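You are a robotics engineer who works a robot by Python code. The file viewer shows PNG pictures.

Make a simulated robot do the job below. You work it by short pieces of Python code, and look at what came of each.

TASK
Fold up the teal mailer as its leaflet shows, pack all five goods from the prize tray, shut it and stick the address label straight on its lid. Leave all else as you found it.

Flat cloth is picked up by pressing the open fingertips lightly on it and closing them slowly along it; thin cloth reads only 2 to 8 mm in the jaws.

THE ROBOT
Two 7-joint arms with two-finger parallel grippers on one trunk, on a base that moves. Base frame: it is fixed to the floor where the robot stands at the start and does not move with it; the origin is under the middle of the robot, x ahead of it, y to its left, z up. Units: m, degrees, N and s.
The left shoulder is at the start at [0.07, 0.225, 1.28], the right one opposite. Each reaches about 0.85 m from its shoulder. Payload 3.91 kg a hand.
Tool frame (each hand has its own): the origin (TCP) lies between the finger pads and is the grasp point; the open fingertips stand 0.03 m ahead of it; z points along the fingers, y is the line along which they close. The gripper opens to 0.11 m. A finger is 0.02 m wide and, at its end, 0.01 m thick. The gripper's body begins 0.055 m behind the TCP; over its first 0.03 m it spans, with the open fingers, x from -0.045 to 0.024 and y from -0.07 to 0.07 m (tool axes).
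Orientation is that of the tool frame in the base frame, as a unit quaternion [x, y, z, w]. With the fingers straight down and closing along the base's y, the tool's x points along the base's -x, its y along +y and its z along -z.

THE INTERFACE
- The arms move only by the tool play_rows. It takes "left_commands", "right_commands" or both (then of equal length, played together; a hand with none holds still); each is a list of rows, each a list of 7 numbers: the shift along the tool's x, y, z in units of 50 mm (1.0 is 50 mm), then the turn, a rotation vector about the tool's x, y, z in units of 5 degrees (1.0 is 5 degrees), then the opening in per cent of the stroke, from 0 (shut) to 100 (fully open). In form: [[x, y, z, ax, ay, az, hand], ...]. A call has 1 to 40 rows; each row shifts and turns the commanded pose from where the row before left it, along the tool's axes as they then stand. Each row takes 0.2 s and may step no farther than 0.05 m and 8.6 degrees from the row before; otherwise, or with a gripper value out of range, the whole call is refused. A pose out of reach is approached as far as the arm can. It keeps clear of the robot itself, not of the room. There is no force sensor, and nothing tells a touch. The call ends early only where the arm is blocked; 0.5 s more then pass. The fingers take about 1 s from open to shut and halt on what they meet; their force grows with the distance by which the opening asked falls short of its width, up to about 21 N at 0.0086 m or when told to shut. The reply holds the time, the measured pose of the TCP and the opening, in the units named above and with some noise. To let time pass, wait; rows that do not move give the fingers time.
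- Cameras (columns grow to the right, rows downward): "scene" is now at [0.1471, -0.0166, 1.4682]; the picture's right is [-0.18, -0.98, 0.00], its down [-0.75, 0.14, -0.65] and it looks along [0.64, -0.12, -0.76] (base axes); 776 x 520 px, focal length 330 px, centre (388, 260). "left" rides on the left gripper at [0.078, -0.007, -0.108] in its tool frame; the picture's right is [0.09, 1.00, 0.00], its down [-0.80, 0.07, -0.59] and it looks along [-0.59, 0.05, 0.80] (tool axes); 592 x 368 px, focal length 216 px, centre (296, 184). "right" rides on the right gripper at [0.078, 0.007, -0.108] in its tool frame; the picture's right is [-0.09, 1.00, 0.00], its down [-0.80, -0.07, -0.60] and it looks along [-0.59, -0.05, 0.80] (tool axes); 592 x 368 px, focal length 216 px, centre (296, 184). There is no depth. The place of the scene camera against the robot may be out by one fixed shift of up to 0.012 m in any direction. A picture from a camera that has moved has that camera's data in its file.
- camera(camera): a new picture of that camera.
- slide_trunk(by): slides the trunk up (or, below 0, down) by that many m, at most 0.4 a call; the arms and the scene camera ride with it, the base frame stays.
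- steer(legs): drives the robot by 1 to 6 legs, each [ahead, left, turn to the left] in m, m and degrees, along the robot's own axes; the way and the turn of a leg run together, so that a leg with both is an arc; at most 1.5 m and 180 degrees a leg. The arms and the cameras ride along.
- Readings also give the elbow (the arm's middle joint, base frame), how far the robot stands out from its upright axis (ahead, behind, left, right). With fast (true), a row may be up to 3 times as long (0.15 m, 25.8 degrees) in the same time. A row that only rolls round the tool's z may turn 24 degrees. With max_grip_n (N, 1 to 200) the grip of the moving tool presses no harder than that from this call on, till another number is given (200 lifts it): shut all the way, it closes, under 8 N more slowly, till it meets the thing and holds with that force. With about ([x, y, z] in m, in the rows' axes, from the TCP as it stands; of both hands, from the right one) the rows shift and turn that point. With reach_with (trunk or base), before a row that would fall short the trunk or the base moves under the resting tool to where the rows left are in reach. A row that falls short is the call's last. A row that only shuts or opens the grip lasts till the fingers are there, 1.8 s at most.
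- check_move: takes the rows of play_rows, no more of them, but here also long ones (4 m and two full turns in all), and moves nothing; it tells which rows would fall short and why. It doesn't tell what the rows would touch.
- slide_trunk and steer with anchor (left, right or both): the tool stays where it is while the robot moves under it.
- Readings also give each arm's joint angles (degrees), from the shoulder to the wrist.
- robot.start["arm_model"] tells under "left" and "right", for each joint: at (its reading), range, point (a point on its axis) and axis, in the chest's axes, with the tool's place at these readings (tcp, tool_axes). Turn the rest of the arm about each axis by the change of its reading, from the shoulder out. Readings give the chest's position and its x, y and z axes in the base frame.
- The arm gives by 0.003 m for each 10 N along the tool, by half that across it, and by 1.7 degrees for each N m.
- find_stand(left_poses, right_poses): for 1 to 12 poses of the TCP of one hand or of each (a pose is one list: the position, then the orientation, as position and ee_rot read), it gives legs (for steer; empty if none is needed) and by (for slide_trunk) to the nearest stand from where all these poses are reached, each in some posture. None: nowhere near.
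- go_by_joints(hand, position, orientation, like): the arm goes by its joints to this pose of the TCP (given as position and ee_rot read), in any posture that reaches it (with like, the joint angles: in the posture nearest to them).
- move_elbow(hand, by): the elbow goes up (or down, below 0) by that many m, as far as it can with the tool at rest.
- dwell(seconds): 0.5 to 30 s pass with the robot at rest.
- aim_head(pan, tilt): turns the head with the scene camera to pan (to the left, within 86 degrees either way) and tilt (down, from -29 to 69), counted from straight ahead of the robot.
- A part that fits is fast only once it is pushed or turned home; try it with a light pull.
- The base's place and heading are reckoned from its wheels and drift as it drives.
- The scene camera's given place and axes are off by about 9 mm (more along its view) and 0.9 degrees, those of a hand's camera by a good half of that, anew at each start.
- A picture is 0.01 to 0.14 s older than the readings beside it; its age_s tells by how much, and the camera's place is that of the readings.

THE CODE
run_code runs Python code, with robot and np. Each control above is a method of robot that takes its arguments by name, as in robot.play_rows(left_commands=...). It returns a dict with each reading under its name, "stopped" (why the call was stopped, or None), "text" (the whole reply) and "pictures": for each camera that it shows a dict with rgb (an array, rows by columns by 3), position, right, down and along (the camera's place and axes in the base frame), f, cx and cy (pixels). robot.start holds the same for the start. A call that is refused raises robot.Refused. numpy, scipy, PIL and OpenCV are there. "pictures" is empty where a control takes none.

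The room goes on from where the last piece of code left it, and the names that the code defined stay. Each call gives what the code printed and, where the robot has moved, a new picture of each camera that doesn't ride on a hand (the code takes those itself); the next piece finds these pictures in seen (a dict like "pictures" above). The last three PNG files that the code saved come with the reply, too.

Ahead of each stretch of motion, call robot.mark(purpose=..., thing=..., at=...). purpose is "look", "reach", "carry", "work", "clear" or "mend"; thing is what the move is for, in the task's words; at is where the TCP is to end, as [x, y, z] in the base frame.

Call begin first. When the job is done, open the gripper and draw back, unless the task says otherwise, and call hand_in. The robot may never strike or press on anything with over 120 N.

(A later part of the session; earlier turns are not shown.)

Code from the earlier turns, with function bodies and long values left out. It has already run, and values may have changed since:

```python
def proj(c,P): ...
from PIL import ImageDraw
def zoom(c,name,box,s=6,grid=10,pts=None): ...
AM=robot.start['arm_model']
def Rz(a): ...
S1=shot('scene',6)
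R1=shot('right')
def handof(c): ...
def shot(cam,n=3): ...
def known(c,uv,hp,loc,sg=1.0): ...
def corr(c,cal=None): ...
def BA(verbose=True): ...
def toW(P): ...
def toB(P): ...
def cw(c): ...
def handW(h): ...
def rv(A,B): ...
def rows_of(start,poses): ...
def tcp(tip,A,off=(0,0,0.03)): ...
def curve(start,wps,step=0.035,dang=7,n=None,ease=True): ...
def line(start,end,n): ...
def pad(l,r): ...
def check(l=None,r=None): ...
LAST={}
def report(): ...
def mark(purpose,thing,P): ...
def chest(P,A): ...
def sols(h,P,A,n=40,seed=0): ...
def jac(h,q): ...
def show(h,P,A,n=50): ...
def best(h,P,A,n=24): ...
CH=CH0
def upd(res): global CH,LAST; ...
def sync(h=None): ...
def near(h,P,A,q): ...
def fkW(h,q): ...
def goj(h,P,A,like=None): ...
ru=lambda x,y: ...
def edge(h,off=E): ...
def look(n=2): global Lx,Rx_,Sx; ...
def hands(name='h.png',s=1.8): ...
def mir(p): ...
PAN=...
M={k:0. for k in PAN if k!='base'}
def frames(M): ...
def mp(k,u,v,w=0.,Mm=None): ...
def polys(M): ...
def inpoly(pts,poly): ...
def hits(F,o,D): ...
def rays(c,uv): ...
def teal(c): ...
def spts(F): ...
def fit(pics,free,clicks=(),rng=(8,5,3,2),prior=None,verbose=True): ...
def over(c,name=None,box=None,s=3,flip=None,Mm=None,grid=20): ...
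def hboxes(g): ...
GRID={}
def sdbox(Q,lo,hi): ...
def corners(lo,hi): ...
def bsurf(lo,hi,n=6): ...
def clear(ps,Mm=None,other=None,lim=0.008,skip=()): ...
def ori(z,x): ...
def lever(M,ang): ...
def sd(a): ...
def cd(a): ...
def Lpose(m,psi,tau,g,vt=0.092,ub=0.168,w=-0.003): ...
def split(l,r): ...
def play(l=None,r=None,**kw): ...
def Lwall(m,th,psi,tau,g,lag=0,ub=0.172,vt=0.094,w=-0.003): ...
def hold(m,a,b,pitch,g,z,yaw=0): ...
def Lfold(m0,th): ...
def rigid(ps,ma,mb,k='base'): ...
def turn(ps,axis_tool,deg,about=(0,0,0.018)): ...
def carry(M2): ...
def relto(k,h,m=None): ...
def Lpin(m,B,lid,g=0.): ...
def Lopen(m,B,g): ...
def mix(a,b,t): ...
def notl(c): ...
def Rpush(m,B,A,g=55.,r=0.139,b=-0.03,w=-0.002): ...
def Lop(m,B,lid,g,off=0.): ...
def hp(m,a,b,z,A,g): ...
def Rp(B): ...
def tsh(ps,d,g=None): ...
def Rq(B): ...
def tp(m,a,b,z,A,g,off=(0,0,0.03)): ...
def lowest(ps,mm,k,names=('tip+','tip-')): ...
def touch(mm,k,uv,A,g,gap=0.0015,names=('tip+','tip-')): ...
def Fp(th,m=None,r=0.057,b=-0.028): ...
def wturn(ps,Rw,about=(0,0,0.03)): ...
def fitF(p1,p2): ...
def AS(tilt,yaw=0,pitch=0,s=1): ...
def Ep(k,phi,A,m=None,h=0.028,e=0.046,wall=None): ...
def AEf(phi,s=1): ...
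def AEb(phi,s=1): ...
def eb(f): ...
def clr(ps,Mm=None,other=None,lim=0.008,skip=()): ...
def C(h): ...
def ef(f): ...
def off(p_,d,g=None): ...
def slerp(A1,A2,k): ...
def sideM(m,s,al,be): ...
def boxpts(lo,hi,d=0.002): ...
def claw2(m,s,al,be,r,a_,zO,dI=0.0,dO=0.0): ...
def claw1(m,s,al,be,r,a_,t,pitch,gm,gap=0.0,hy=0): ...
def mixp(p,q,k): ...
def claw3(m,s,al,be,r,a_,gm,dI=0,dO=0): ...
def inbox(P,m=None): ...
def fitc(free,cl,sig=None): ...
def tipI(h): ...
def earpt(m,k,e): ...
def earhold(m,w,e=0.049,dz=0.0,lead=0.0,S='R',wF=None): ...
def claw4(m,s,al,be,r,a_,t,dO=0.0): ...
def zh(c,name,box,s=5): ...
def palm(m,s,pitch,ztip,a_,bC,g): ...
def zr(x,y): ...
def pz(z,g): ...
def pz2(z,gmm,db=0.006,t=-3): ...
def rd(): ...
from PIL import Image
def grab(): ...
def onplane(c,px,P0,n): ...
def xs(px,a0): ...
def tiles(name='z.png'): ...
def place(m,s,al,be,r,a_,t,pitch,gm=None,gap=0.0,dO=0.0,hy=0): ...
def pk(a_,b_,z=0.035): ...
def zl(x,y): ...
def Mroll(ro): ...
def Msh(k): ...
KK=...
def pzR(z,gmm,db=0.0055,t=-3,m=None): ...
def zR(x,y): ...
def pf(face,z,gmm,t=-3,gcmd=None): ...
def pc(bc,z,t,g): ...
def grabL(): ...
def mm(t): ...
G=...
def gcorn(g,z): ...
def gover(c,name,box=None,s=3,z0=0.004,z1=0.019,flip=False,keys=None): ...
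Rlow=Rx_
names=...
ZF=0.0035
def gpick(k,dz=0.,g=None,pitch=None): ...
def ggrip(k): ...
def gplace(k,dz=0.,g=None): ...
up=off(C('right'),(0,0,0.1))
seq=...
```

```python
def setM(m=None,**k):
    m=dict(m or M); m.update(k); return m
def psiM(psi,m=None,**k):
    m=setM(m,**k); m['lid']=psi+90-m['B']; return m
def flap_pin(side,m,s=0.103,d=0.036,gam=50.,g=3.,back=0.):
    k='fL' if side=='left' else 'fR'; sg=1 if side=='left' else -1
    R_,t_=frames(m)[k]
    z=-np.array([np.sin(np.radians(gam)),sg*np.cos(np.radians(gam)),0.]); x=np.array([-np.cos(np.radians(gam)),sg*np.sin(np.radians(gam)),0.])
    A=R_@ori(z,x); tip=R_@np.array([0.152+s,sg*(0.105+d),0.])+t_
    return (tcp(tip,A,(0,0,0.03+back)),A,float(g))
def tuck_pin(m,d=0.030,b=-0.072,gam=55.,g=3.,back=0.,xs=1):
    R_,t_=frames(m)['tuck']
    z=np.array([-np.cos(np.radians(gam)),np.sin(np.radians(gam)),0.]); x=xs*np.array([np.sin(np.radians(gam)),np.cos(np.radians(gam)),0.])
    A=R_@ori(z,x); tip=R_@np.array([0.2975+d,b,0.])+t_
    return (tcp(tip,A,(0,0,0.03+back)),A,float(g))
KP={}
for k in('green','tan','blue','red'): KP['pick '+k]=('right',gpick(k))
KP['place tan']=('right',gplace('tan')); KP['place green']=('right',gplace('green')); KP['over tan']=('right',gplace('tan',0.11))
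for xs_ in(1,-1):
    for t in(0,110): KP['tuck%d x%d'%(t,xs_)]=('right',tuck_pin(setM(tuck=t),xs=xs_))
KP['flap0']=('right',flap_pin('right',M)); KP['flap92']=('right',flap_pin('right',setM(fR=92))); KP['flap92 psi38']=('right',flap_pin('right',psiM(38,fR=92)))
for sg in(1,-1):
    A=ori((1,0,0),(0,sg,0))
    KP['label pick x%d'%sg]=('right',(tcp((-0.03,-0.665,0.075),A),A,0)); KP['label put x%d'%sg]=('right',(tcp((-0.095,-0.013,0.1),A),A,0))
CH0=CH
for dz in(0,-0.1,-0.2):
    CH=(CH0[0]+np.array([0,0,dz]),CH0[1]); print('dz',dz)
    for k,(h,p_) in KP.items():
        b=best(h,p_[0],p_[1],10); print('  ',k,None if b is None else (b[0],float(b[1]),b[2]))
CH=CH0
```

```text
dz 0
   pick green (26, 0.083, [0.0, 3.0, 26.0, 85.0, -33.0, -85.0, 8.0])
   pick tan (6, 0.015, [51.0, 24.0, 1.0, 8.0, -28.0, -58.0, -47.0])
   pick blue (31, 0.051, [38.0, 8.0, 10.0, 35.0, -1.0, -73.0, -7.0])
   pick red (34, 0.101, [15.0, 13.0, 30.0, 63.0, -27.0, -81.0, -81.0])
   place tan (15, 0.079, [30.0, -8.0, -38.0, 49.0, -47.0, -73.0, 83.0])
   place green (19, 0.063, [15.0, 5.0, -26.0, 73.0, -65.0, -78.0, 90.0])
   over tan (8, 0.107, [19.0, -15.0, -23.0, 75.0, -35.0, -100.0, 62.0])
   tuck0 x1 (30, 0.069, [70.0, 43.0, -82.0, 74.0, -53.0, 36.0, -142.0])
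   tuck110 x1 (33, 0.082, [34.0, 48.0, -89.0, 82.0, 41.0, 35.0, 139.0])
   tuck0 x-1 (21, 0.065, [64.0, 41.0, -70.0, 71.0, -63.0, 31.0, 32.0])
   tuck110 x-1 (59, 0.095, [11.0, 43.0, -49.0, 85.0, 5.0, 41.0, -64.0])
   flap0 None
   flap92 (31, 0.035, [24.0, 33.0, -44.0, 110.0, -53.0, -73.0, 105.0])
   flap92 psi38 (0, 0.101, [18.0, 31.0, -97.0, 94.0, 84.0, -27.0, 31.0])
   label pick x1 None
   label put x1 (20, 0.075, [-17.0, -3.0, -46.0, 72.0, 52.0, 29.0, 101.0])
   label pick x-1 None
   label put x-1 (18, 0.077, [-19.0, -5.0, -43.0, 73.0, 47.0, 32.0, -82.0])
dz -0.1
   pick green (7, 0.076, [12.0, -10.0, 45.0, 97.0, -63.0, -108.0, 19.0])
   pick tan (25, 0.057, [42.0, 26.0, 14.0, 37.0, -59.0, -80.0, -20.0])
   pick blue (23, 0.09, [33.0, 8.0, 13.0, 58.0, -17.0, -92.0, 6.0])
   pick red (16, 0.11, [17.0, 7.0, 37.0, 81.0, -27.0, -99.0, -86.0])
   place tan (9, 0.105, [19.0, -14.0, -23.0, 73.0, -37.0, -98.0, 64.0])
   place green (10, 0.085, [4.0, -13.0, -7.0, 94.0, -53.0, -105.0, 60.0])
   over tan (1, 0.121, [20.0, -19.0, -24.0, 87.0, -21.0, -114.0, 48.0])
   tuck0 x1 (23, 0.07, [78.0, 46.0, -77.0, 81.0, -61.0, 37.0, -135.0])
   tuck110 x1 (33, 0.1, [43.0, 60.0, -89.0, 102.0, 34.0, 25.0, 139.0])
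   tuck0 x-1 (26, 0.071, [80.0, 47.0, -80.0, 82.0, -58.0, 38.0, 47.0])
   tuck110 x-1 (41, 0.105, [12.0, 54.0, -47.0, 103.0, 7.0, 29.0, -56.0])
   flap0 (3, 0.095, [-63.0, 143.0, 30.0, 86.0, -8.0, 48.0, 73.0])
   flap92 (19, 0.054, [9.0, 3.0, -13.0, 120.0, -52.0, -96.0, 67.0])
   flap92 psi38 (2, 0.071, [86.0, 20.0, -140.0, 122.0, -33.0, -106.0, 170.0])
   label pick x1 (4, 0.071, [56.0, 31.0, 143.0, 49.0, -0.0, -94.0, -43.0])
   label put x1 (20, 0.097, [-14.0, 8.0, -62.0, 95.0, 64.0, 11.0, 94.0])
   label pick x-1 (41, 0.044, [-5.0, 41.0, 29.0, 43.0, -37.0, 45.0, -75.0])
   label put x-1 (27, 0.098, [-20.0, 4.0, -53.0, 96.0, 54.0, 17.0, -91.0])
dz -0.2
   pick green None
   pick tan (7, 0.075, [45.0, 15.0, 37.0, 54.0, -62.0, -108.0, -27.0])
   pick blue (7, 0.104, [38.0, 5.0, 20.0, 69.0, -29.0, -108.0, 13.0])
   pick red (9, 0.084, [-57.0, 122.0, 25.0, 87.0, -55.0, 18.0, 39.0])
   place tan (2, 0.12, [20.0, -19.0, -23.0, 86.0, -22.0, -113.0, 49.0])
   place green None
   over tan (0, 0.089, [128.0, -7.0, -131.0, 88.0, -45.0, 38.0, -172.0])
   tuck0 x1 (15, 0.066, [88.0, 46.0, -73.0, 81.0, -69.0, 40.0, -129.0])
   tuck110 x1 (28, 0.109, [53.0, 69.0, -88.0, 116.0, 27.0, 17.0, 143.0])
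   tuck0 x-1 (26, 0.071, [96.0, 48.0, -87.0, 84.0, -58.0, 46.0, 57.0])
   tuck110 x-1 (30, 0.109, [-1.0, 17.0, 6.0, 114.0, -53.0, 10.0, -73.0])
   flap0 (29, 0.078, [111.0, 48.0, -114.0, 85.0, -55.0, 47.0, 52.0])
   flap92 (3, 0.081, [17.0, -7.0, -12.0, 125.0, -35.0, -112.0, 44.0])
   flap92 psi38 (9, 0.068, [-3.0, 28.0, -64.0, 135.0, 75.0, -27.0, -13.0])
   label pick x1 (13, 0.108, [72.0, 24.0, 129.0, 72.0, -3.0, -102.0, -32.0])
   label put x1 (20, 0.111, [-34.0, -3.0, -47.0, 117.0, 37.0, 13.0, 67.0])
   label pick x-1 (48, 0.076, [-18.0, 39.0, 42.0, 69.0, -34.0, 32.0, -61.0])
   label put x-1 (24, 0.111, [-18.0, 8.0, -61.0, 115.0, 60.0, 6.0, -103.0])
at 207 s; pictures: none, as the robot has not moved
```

```python
import time
def fastjac(h,q):
    m=AM[h]; R=np.eye(3); t=np.zeros(3); ax=np.zeros((7,3)); pt=np.zeros((7,3))
    for i in range(7):
        a=AXN[h][i]; p=PTN[h][i]; ax[i]=R@a; pt[i]=R@p+t
        th=np.radians(q[i]-m['at'][i]); K=KK[h][i]; Ri=np.eye(3)+np.sin(th)*K+(1-np.cos(th))*K2[h][i]
        t=t+R@(p-Ri@p); R=R@Ri
    T=R@np.array(m['tcp'])+t; A=R@np.array(m['tool_axes']).T
    J=np.r_[np.cross(ax,T-pt).T,0.2*ax.T]
    return T,A,J,pt
AXN={h:[np.array(a)/np.linalg.norm(a) for a in AM[h]['axis']] for h in('left','right')}; PTN={h:np.array(AM[h]['point']) for h in AXN}
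KK={h:[np.array([[0,-a[2],a[1]],[a[2],0,-a[0]],[-a[1],a[0],0]]) for a in AXN[h]] for h in AXN}; K2={h:[k@k for k in KK[h]] for h in KK}
def rotv(Rm):
    v=np.array([Rm[2,1]-Rm[1,2],Rm[0,2]-Rm[2,0],Rm[1,0]-Rm[0,1]])/2; s=np.linalg.norm(v); c=(np.trace(Rm)-1)/2
    return v*(np.arctan2(s,c)/s) if s>1e-9 else v
def track(h,poses,q0,dP=(0,0,0),its=25):
    """follow poses with joint-limit avoidance in the null space; dP: robot shift in W"""
    rg=np.array(AM[h]['range']); mid=rg.mean(1); hr=(rg[:,1]-rg[:,0])/2; q=np.array(q0,float); out=[]
    for p_ in poses:
        T,Am=chest(p_[0]-np.array(dP),p_[1])
        for it in range(its):
            t,a,J,pts=fastjac(h,q); e=np.r_[T-t,0.2*rotv(Am@a.T)]
            Ji=J.T@np.linalg.inv(J@J.T+2e-5*np.eye(6)); mg=np.minimum(q-rg[:,0],rg[:,1]-q)
            g=-np.sign(q-mid)*np.exp(-mg/12); g=g/max(0.3,np.abs(g).max())*0.04*(it<its-4)
            dq=Ji@e+(np.eye(7)-Ji@J)@g; dq*=min(1,0.2/np.abs(dq).max())
            q=np.clip(q+np.degrees(dq),rg[:,0],rg[:,1])
        out.append((q.copy(),np.linalg.norm(e),np.minimum(q-rg[:,0],rg[:,1]-q).min(),np.linalg.svd(J)[1][-1]))
    return out
def summ(o): return 'err %.1f margin %s sv %.3f'%(1000*max(x[1] for x in o),[int(x[2]) for x in o],min(x[3] for x in o))
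qR=LAST['right_joint angles']; t0=time.time()
for dz in(0,-0.1,-0.2):
  for du in(0,-0.08):
    for gam in(30,42,55):
        ps=[flap_pin('right',setM(fR=f_),gam=gam) for f_ in(0,15,30,45,60,75,92)]+[flap_pin('right',psiM(p_,fR=92),gam=gam) for p_ in(10,22,34,45)]
        pre=[mixp(C('right'),ps[0],k) for k in(.25,.5,.75)]
        o=track('right',pre+ps,qR,(du,0,dz))[3:]; print(dz,du,gam,summ(o),o[0][0].round(0),o[-1][0].round(0))
print(time.time()-t0)
```

```text
0 0 30 err 0.0 margin [35, 45, 47, 36, 29, 27, 31, 1, 3, 5, 6] sv 0.033 [  75.   45. -111.   66.  -22.   56.   46.] [ -4.   9. -60.  61.  78.  28.  41.]
0 0 42 err 54.9 margin [35, 44, 45, 36, 29, 27, 30, 7, 0, 0, 0] sv 0.032 [  81.   44. -111.   70.  -35.   45.   42.] [  67.    0. -147.   90.  -20. -115.  172.]
0 0 55 err 42.4 margin [36, 40, 43, 39, 34, 33, 16, 27, 5, 0, 0] sv 0.029 [  86.   41. -111.   73.  -47.   34.   42.] [  74.    5. -147.  101.  -21. -106.  172.]
0 -0.08 30 err 0.6 margin [31, 43, 51, 52, 44, 40, 42, 22, 1, 0, 0] sv 0.041 [  73.   26. -116.   33.  -15.   72.   54.] [ 14.   6. -78.  43.  84.   8.  54.]
0 -0.08 42 err 200.7 margin [28, 43, 51, 53, 45, 42, 45, 30, 0, 0, 0] sv 0.045 [  80.   26. -119.   40.  -31.   62.   45.] [  73.   -2. -147.   83.  -13. -104.  172.]
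0 -0.08 55 err 140.9 margin [26, 38, 41, 42, 41, 35, 23, 41, 21, 0, 0] sv 0.045 [  85.   22. -120.   43.  -45.   52.   40.] [  83.    1. -147.   96.   17.  -93.  150.]
-0.1 0 30 err 79.0 margin [42, 49, 35, 24, 17, 14, 17, 6, 1, 0, 0] sv 0.022 [  84.   53. -105.   78.  -35.   53.   47.] [  76.    2. -147.  102.  -20. -115.  172.]
-0.1 0 42 err 30.0 margin [36, 42, 36, 26, 20, 18, 1, 16, 10, 2, 0] sv 0.019 [  90.   50. -105.   80.  -47.   44.   44.] [  80.    8. -147.  111.  -23. -115.  172.]
-0.1 0 55 err 12.7 margin [27, 32, 34, 31, 26, 22, 1, 0, 14, 7, 1] sv 0.020 [  96.   45. -108.   81.  -56.   36.   46.] [  85.   16. -144.  120.  -28. -109.  170.]
-0.1 -0.08 30 err 49.1 margin [35, 50, 53, 41, 32, 29, 31, 10, 0, 0, 0] sv 0.034 [  86.   36. -111.   51.  -32.   67.   48.] [  81.    1. -147.   93.  -20. -115.  172.]
-0.1 -0.08 42 err 33.3 margin [32, 40, 45, 44, 36, 34, 16, 28, 6, 0, 0] sv 0.030 [  92.   32. -114.   52.  -45.   59.   42.] [  87.    6. -147.  102.  -22. -108.  172.]
-0.1 -0.08 55 err 15.2 margin [29, 31, 34, 34, 32, 25, 15, 15, 26, 4, 0] sv 0.028 [  97.   27. -118.   53.  -54.   51.   40.] [  93.   12. -147.  111.  -20.  -95.  169.]
-0.2 0 30 err 84.0 margin [37, 43, 29, 18, 10, 8, 0, 8, 7, 0, 0] sv 0.028 [ 93.  57. -98.  83. -46.  54.  50.] [  89.   10. -147.  121.  -21. -115.  169.]
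-0.2 0 42 err 114.6 margin [28, 34, 32, 22, 16, 14, 0, 0, 6, 2, 0] sv 0.032 [ 101.   52. -103.   83.  -56.   48.   49.] [  89.   22. -137.  128.  -35. -115.  168.]
-0.2 0 55 err 146.2 margin [22, 26, 28, 27, 23, 18, 0, 0, 0, 5, 2] sv 0.029 [ 111.   45. -111.   83.  -61.   44.   50.] [  70.   39. -107.  134.  -63. -112.  168.]
-0.2 -0.08 30 err 16.9 margin [39, 43, 48, 35, 27, 24, 6, 20, 12, 2, 0] sv 0.021 [  96.   39. -108.   57.  -44.   66.   47.] [  95.    9. -147.  111.  -24. -115.  172.]
-0.2 -0.08 42 err 0.0 margin [31, 33, 37, 38, 33, 25, 8, 1, 18, 12, 2] sv 0.020 [ 103.   34. -114.   56.  -53.   62.   44.] [ 100.   16. -145.  119.  -25. -107.  168.]
-0.2 -0.08 55 err 4.1 margin [24, 26, 29, 29, 26, 21, 9, 0, 0, 16, 10] sv 0.021 [ 109.   27. -122.   55.  -59.   58.   43.] [ 102.   27. -135.  125.  -31.  -93.  162.]
3.26455020904541
at 207 s; pictures: none, as the robot has not moved
```

```python
for dz in(-0.1,-0.2,-0.3,-0.38):
  for du in(0,-0.07,-0.14,-0.2):
    for gam in(35,52):
        ps=[flap_pin('right',setM(fR=f_),gam=gam) for f_ in(0,15,30,45,60,75,92)]+[flap_pin('right',psiM(p_,fR=92),gam=gam) for p_ in(10,22,34,45)]
        pre=[mixp(C('right'),ps[0],k) for k in(.25,.5,.75)]
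        o=track('right',pre+ps,qR,(du,0,dz),its=30)[3:]
        if max(x[1] for x in o)<0.003: print(dz,du,gam,summ(o),o[0][0].round(0),o[-1][0].round(0))
```

```text
-0.2 -0.07 35 err 1.6 margin [35, 39, 44, 35, 27, 24, 6, 9, 16, 7, 0] sv 0.016 [  99.   40. -109.   61.  -48.   62.   46.] [  97.   12. -147.  116.  -25. -115.  171.]
-0.2 -0.14 52 err 1.4 margin [9, 29, 32, 32, 29, 24, 16, 14, 22, 23, 0] sv 0.032 [ 103.   13. -137.   30.  -38.   79.   55.] [ 108.   19. -147.  116.   -7.  -85.  151.]
-0.3 -0.14 35 err 0.0 margin [21, 37, 40, 40, 36, 27, 13, 10, 23, 12, 1] sv 0.023 [ 106.   22. -126.   32.  -30.   87.   64.] [ 116.   17. -145.  119.  -20.  -98.  163.]
-0.3 -0.14 52 err 0.0 margin [4, 20, 28, 28, 25, 21, 15, 8, 3, 11, 19] sv 0.024 [ 112.   12. -142.   28.  -33.   89.   65.] [ 110.   37. -126.  125.  -28.  -81.  147.]
-0.38 -0.14 35 err 0.0 margin [18, 28, 38, 37, 32, 24, 13, 6, 2, 18, 12] sv 0.022 [ 112.   20. -128.   28.  -20.   93.   79.] [ 123.   29. -135.  125.  -28.  -91.  157.]
at 207 s; pictures: none, as the robot has not moved
```

```python
def roll(A,deg): return A@Rz(deg)
r0=C('right'); l0=C('left')
wr=[off(r0,(-0.004,0,0.05)),(r0[0]+np.array([-0.012,-0.012,0.098]),AS(0,0,18,1),36.),(tcp((-0.092,-0.25,0.118),AS(0,0,8,1)),AS(0,0,8,1),69.),off(gpick('green',0.06),(0,0.006,0)),gpick('green',0.025),gpick('green')]
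AL=roll(AS(25,0,18,-1),-20)
wl=[off(l0,(-0.004,0,0.05)),(l0[0]+np.array([-0.012,0.012,0.098]),AS(0,0,20,-1),32.),(tcp((-0.05,0.235,0.185),AL),AL,20.)]
R=curve(r0,wr); L=curve(l0,wl,n=13)
print(len(R),len(L),(AL@np.array([0,1,0])).round(2),(AL@np.array([1,0,0])).round(2)); clr(R,lim=0.005); print('L'); clr(L,lim=0.005); print(check(L,R))
```

```text
14 13 [-0.2   0.85 -0.48] [-0.94 -0.31 -0.15]
L
every row is in reach
at 207 s; pictures: scene
```

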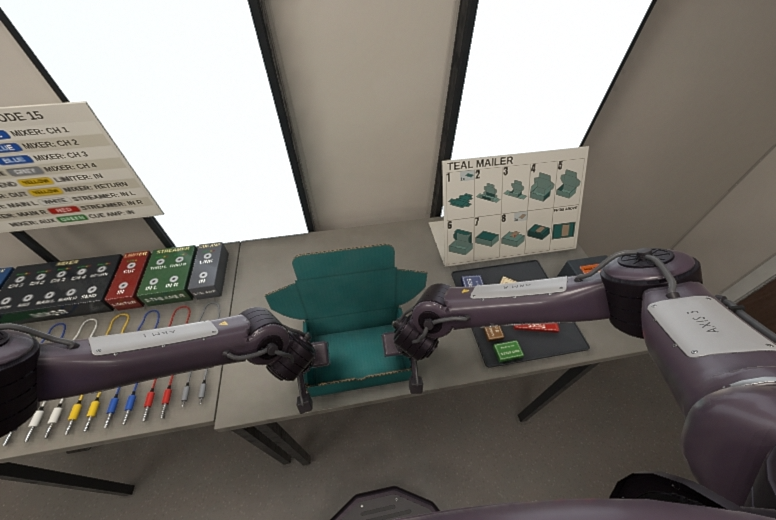

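```python
wr=wr[:-2]+[gpick('green',0.02)]
R=curve(r0,wr,step=0.03); L=curve(l0,wl,n=13); print(len(R))
mark('reach','green mint seeds packet',gpick('green')[0]); play(l=L,r=R)
look(3); gover(Rx_,'a.png',box=(150,0,450,230),s=4,flip=True); over(Sx,'o.png',box=(240,220,480,420),s=5)
```

```text
16
left TCP [-0.0606  0.246   0.2106] err mm [-2.2 -1.7 -0.3] deg [ 0.  -0.1 -0.2] open 0.022 q [72.0, 75.0, -95.5, 109.8, -42.0, 1.4, 135.5]
right TCP [-0.1005 -0.3738  0.0559] err mm [ 0.5 -0.3 -1.1] deg [0.2 0.2 0.1] open 0.0755 q [61.3, 60.7, -100.0, 84.8, -53.6, -10.3, 112.8]
at 211 s; pictures: scene, a.png, o.png
```

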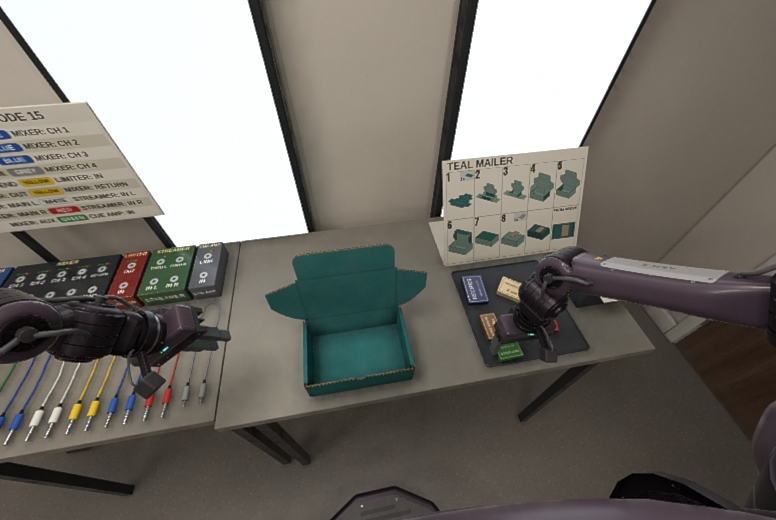

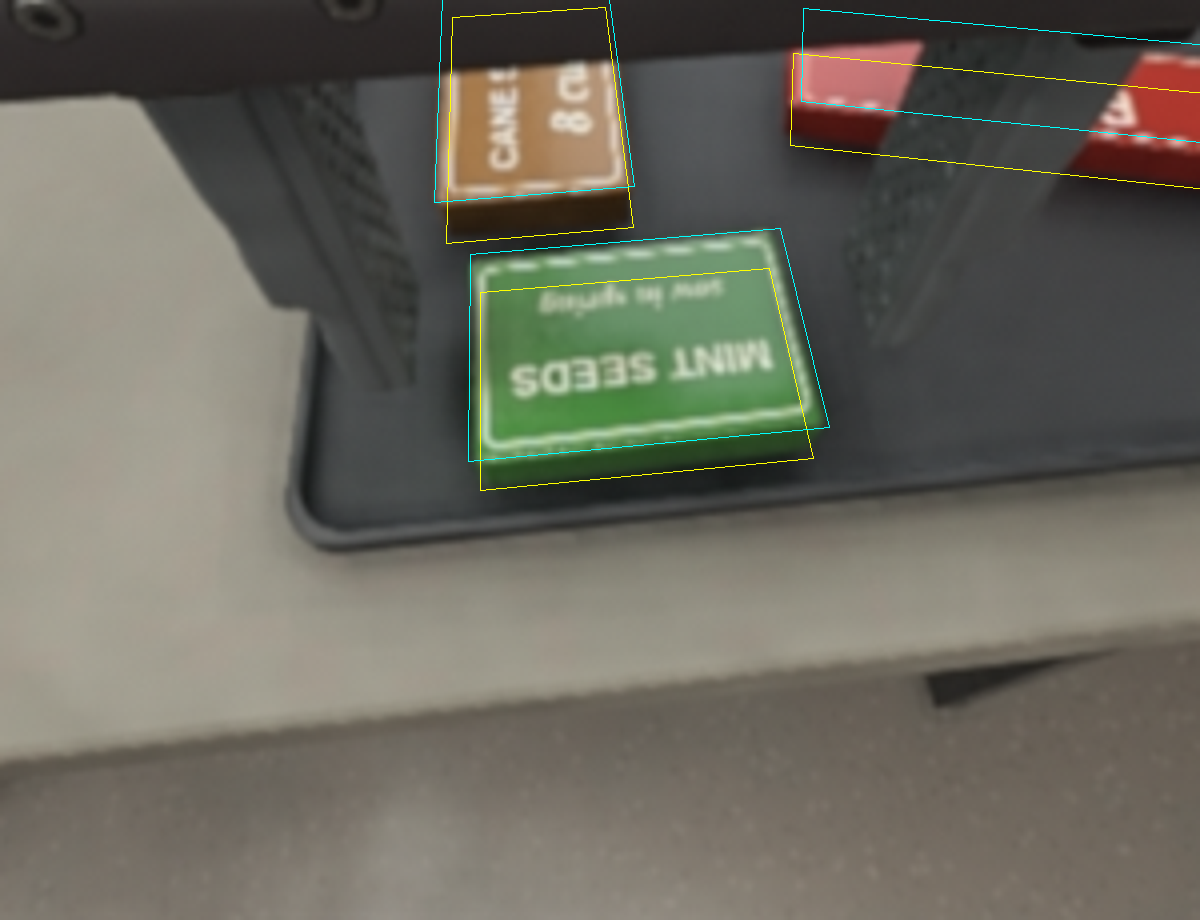

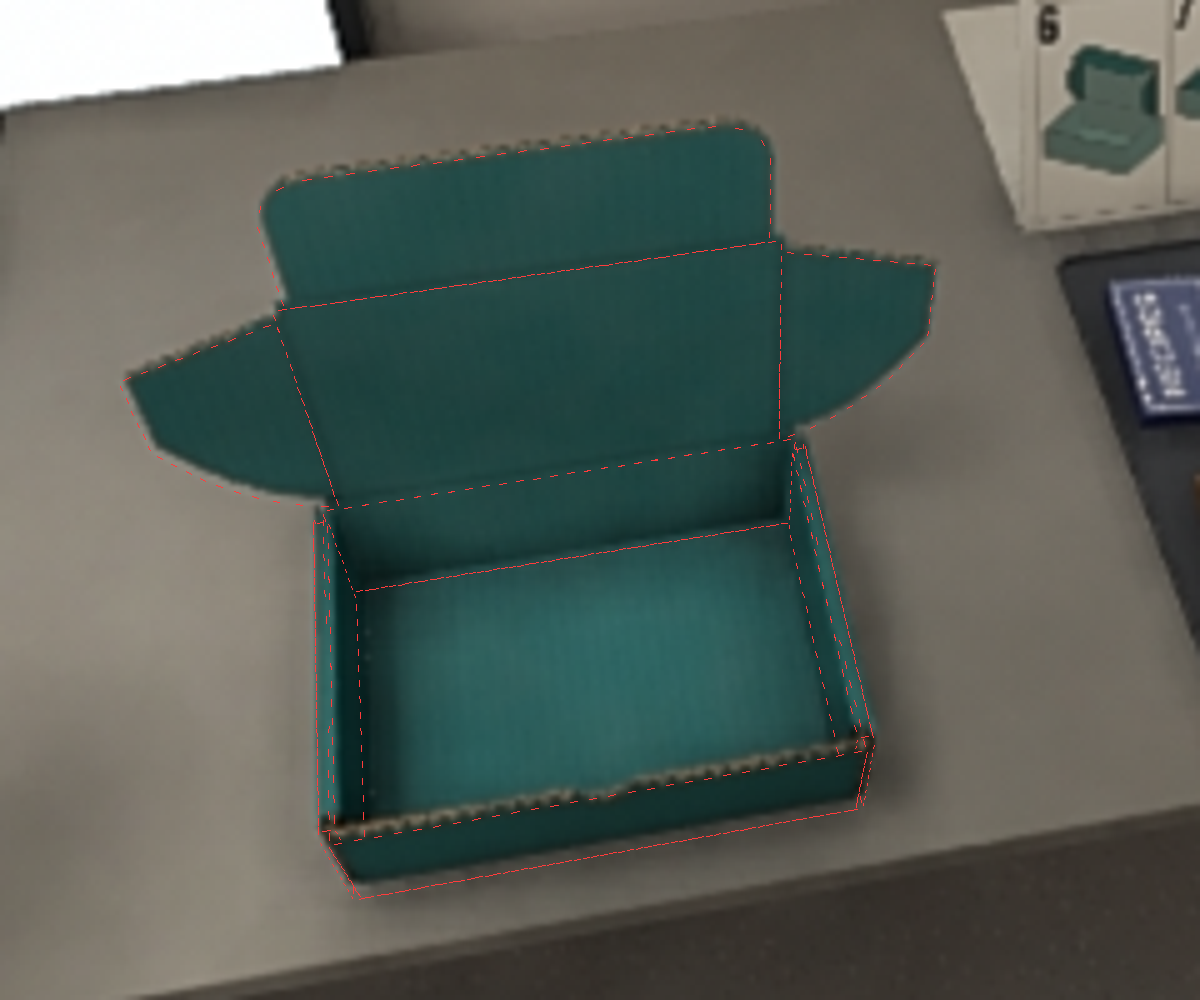

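```python
Mb=dict(M)
fit([Sx,Lx],['u','v','yaw','F','B','lid','z'])
over(Sx,'o.png',box=(240,220,480,420),s=5); over(Lx,'l.png',s=2.2,flip=True)
```

```text
{'u': -48.2, 'v': -14.8, 'yaw': -0.1, 'F': 84.5, 'B': 87.7, 'lid': 0.2, 'z': 2.2} n [256, 87] med 0.31
at 211 s; pictures: o.png, l.png
```

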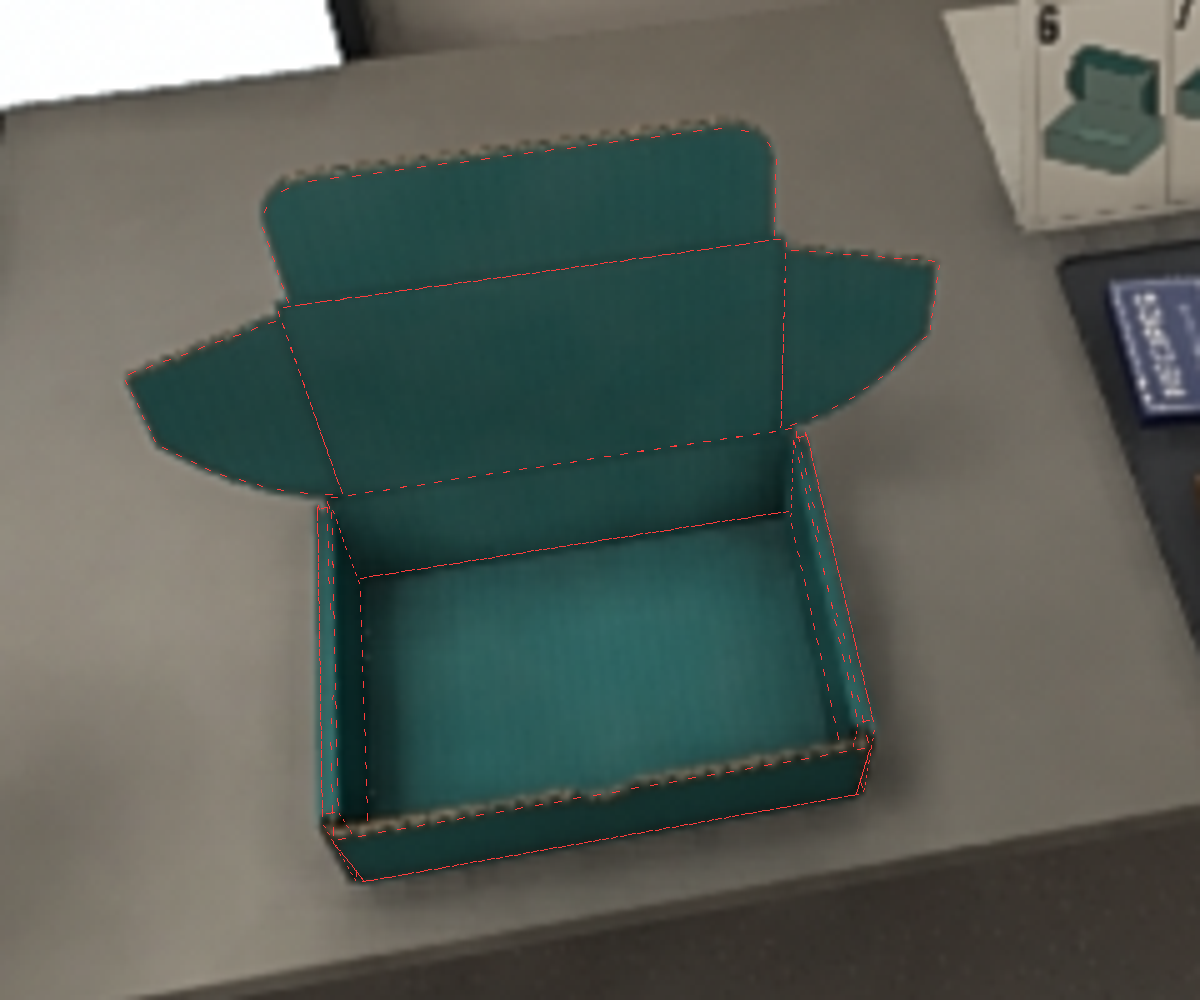

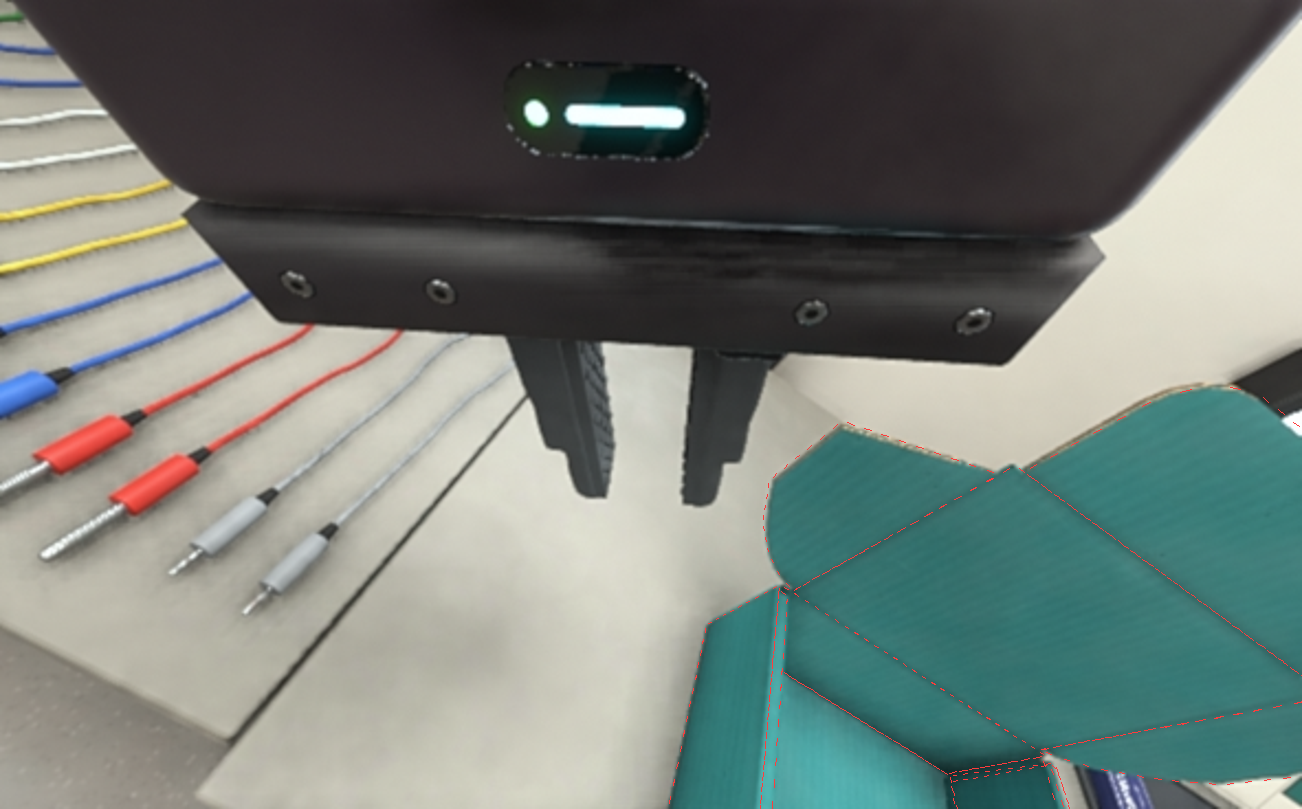

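```python
def grab_good(k):
    p_=gpick(k); mark('reach',NAME[k],p_[0])
    play(r=[mixp(C('right'),p_,0.6),p_,p_],quiet=True)
    play(r=[gpick(k,0,ggrip(k))],quiet=True); print('opening',LAST['right_opening'],'W',G[k]['W']); return LAST['right_opening']
NAME={'green':'mint seeds packet','brown':'cane sugar box','tan':'peach nectar box','red':'picks box','blue':'recipes box'}
def carry_wps(k,dz_end=0.02):
    g=ggrip(k); o=G[k]; Pp=gplace(k); tip=Pp[0]+Pp[1]@np.array([0,0,0.03]); A1=AS(0,o['yaw']*0.15,6,1); A2=AS(0,M['yaw'],5,1)
    c=np.array([*o['c'],0.]); mid=np.array([-0.062,-0.235,0.118])
    w=[gpick(k,0.022,g)]
    Am=slerp(w[0][1],A1,0.4); pm=c*0.62+mid*0.38; pm[2]=0.088; w.append((tcp(pm,Am),Am,g))
    w.append((tcp(mid,A1),A1,g))
    w.append((tcp([tip[0]-0.006,tip[1]-0.016,0.113],A2),A2,g))
    w.append(gplace(k,0.075-o['to'][2])); w.append(gplace(k,dz_end))
    return w
def itemclear(ps,k,Mm=None):
    """least distance between the carried good and the mailer's panels"""
    o=G[k]; lo=np.array([-o['L']/2,-o['W']/2,0.03+o['zt']-ZF-o['h']]); hi=np.array([o['L']/2,o['W']/2,0.03+o['zt']-ZF]); F=frames(Mm or M); out=[]
    for P,A,g in ps:
        out.append(min((sdbox((GRID[n]@F[n][0].T+F[n][1]-P)@A,lo,hi).min(),n) for n in PAN if n!='base'))
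    return [(int(1000*d),n) for d,n in out]
w=carry_wps('green'); R=curve(gpick('green',0,ggrip('green')),w,step=0.03); print(len(R),itemclear(R,'green')); clr(R,lim=0.006)
op=grab_good('green')
if op>0.054:
    mark('carry',NAME['green'],gplace('green')[0]); play(r=R)
look(2); hands('h.png')
```

```text
18 [(212, 'sR'), (211, 'sR'), (196, 'fR'), (169, 'fR'), (143, 'fR'), (118, 'fR'), (94, 'fR'), (78, 'fR'), (59, 'pR'), (36, 'pR'), (29, 'pR'), (28, 'pR'), (27, 'pR'), (25, 'pR'), (23, 'F'), (21, 'F'), (19, 'F'), (19, 'F')]
opening 0.0594 W 0.06
left TCP [-0.06    0.2464  0.2103] err mm [-1.6 -1.2 -0.6] deg [-0.1 -0.1 -0.2] open 0.022 q [72.1, 75.1, -95.5, 110.0, -42.1, 1.3, 135.6]
right TCP [-0.0862 -0.0732  0.0572] err mm [ 0.1 -2.5  0.2] deg [-0.3 -0.  -0.1] open 0.0594 q [62.0, 20.0, -98.8, 77.5, -65.7, -21.8, 145.6]
at 218 s; pictures: scene, h.png
```

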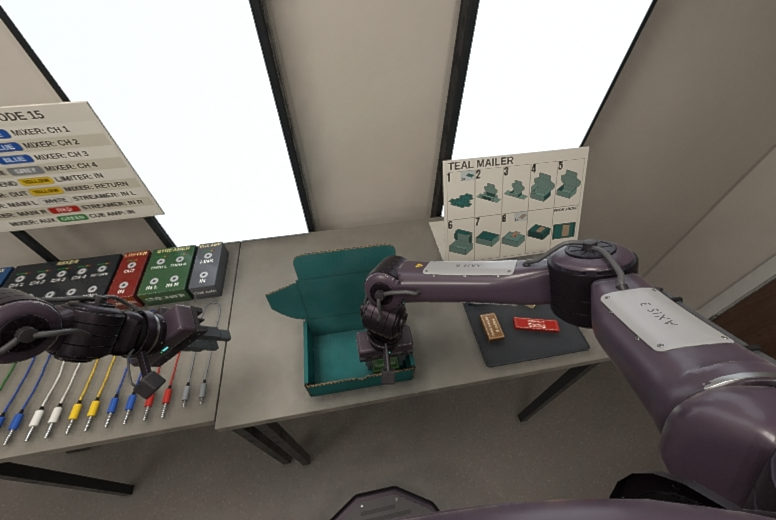

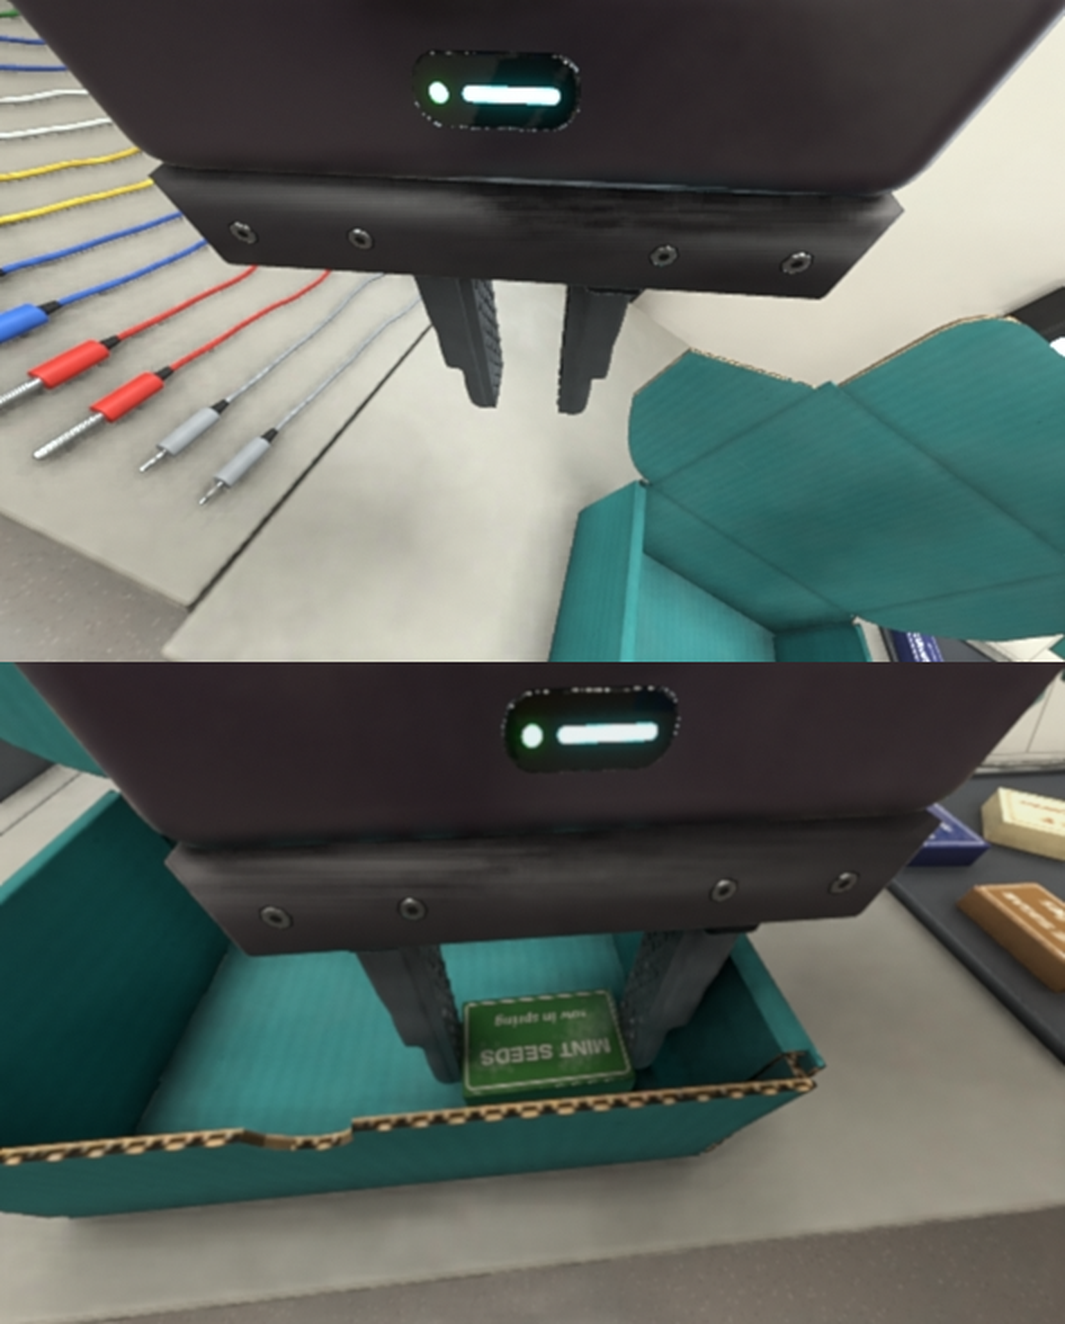

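```python
def release_good(k):
    p_=gplace(k); g=(G[k].get('Wm',G[k]['W'])*1000+5)/1.1
    play(r=[mixp(C('right'),p_,0.65),p_,p_],quiet=True) if np.linalg.norm(C('right')[0]-p_[0])>1e-4 else None
    mark('clear',NAME[k],p_[0]); play(r=[gplace(k,0,g)],quiet=True); print('released at',handW('right')[0].round(4),LAST['right_opening'])
def return_wps(k,k2,dz_end=0.):
    g=C('right')[2]; o=G[k2]; Pp=gplace(k); tip=Pp[0]+Pp[1]@np.array([0,0,0.03]); A1=AS(0,o['yaw']*0.3,6,1); A2=AS(0,M['yaw'],5,1); g2=o['op']/1.1
    c=np.array([*o['c'],0.]); mid=np.array([-0.058,-0.235,0.112])
    w=[gplace(k,0.07-G[k]['to'][2],g),(tcp([tip[0]-0.006,tip[1]-0.016,0.108],A2),A2,g),(tcp(mid,A1),A1,g2)]
    Am=slerp(gpick(k2)[1],A1,0.3); pm=c*0.7+mid*0.3; pm[2]=0.078; w.append((tcp(pm,Am),Am,g2))
    w.append(gpick(k2,0.026))
    if dz_end<0.026: w.append(gpick(k2,dz_end))
    else: w[-1]=gpick(k2,dz_end)
    return w
G['green']['Wm']=0.060
release_good('green')
G['brown']['c']=(-0.0325,-0.3565)
R=curve(C('right'),return_wps('green','brown',0.018),step=0.03); print(len(R)); clr(R,lim=0.005)
mark('reach',NAME['brown'],gpick('brown')[0]); play(r=R)
look(2); gover(Rx_,'a.png',box=(150,0,450,230),s=4,flip=True); zoom(Sx,'o.png',(280,230,460,410),s=5,grid=0)
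```

```text
released at [-0.0873 -0.0719  0.037 ] 0.0654
17
left TCP [-0.0604  0.2473  0.2099] err mm [-2.  -0.4 -1. ] deg [ 0.  -0.2 -0.2] open 0.022 q [72.3, 75.3, -95.4, 110.1, -42.3, 1.4, 135.7]
right TCP [-0.0324 -0.3565  0.054 ] err mm [ 0.1 -0.  -1. ] deg [0.1 0.2 0.1] open 0.0541 q [64.9, 49.0, -100.1, 69.8, -57.1, -5.5, 111.6]
at 224 s; pictures: scene, a.png, o.png
```

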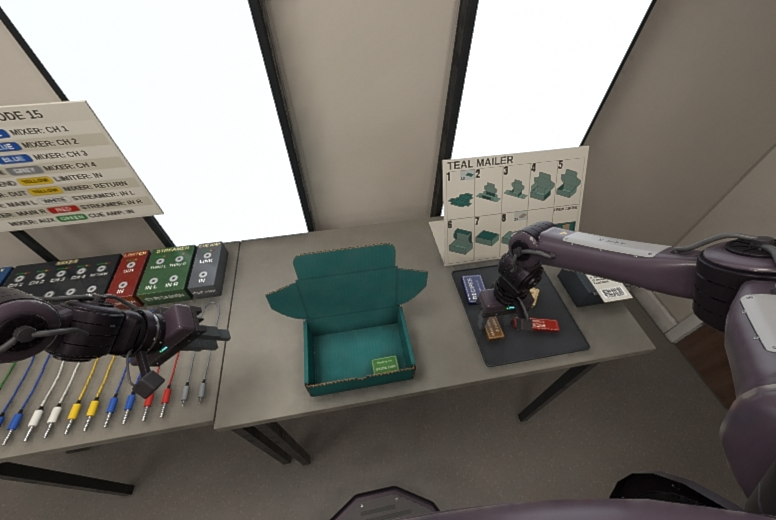

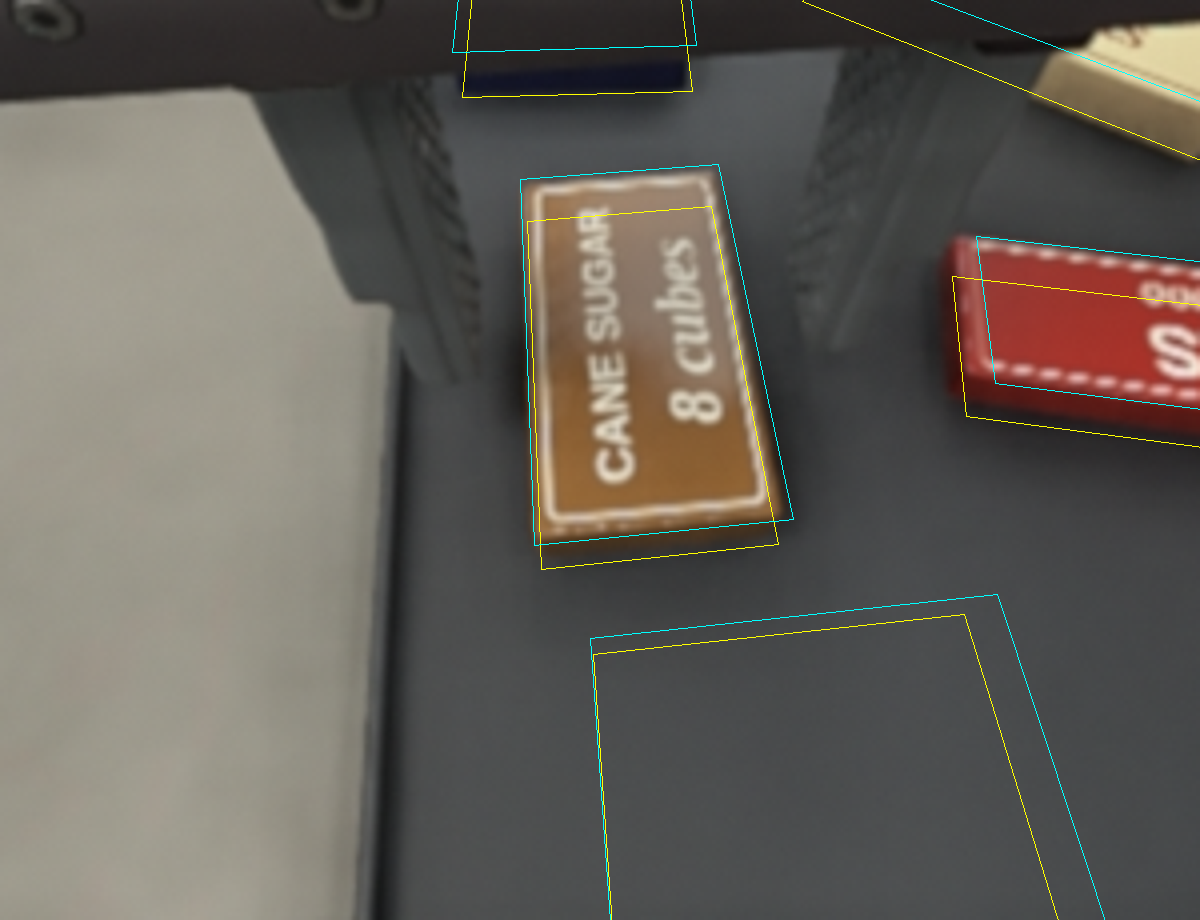

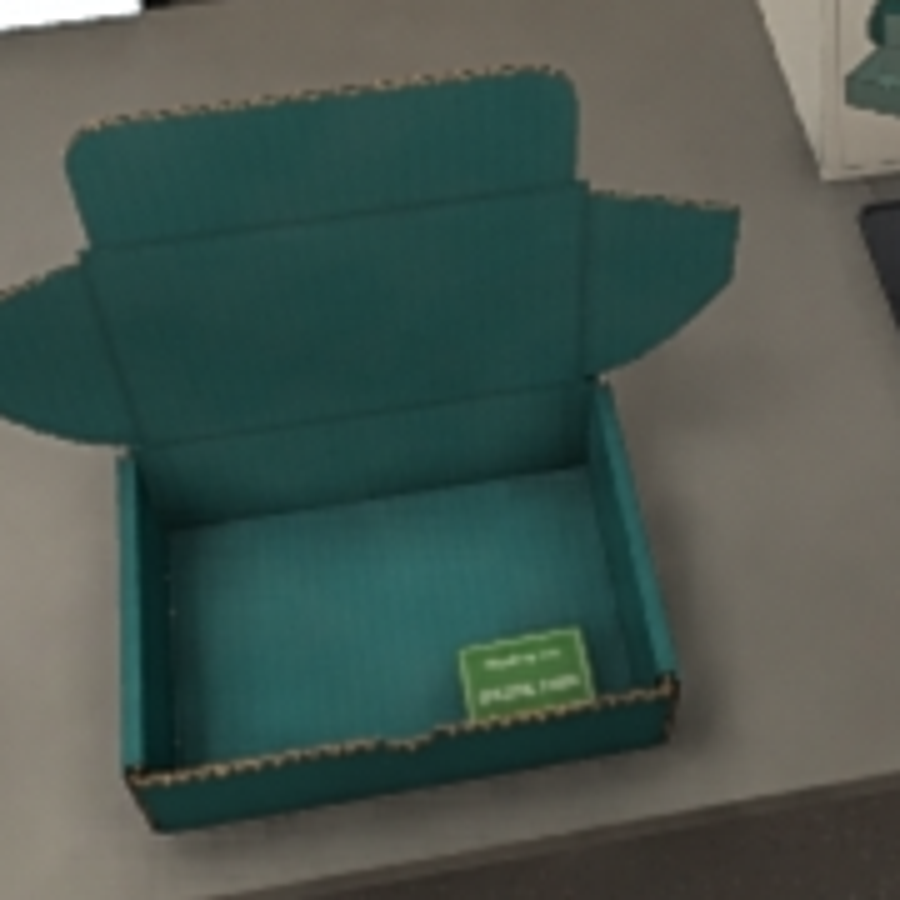

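```python
G['red']['c']=(-0.047,-0.4695); G['brown']['to']=(0.024,-0.059,0.003)
def pack(k):
    w=carry_wps(k,0.022)+[gplace(k)]; R=curve(gpick(k,0,ggrip(k)),w,step=0.03); ic=itemclear(R,k); print(len(R),'min item clearance',min(ic)); bad=[(i,o) for i,o in((i,clear(p_,lim=0.004)) for i,p_ in enumerate(R)) if o]; print(bad)
    if min(ic)[0]<6 or bad: return False
    op=grab_good(k)
    if abs(op-G[k]['W'])>0.005: print('unexpected width'); return False
    G[k]['Wm']=op+0.0005
    mark('carry',NAME[k],gplace(k)[0])
    if not play(r=R+[R[-1]]): return False
    release_good(k); return True
if pack('brown'):
    R=curve(C('right'),return_wps('brown','tan',0.075),step=0.03); print(len(R)); clr(R,lim=0.005); print(check(None,R+[gpick('tan')]))
look(2); hands('h.png')
```

```text
18 min item clearance (16, 'B')
[]
opening 0.0393 W 0.04
left TCP [-0.0597  0.2467  0.209 ] err mm [-1.3 -1.  -1.9] deg [-0.1 -0.1 -0.2] open 0.022 q [72.0, 75.1, -95.5, 110.0, -42.0, 1.3, 135.6]
right TCP [-0.025  -0.0721  0.0357] err mm [-0.7  1.9 -1.3] deg [ 0.1  0.1 -0. ] open 0.0394 q [62.1, 12.2, -98.5, 57.2, -62.7, -15.1, 134.0]
released at [-0.025  -0.0718  0.0359] 0.0451
21
right hand would fall short: row 22 (row 22: joint 3 at its end (1 is at the shoulder); short by 0.007 m and 0.0 degrees; another posture of the arm reaches the last pose; with reach_with the robot looks for a place from which the rows are in reach)
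at 232 s; pictures: scene, h.png
```

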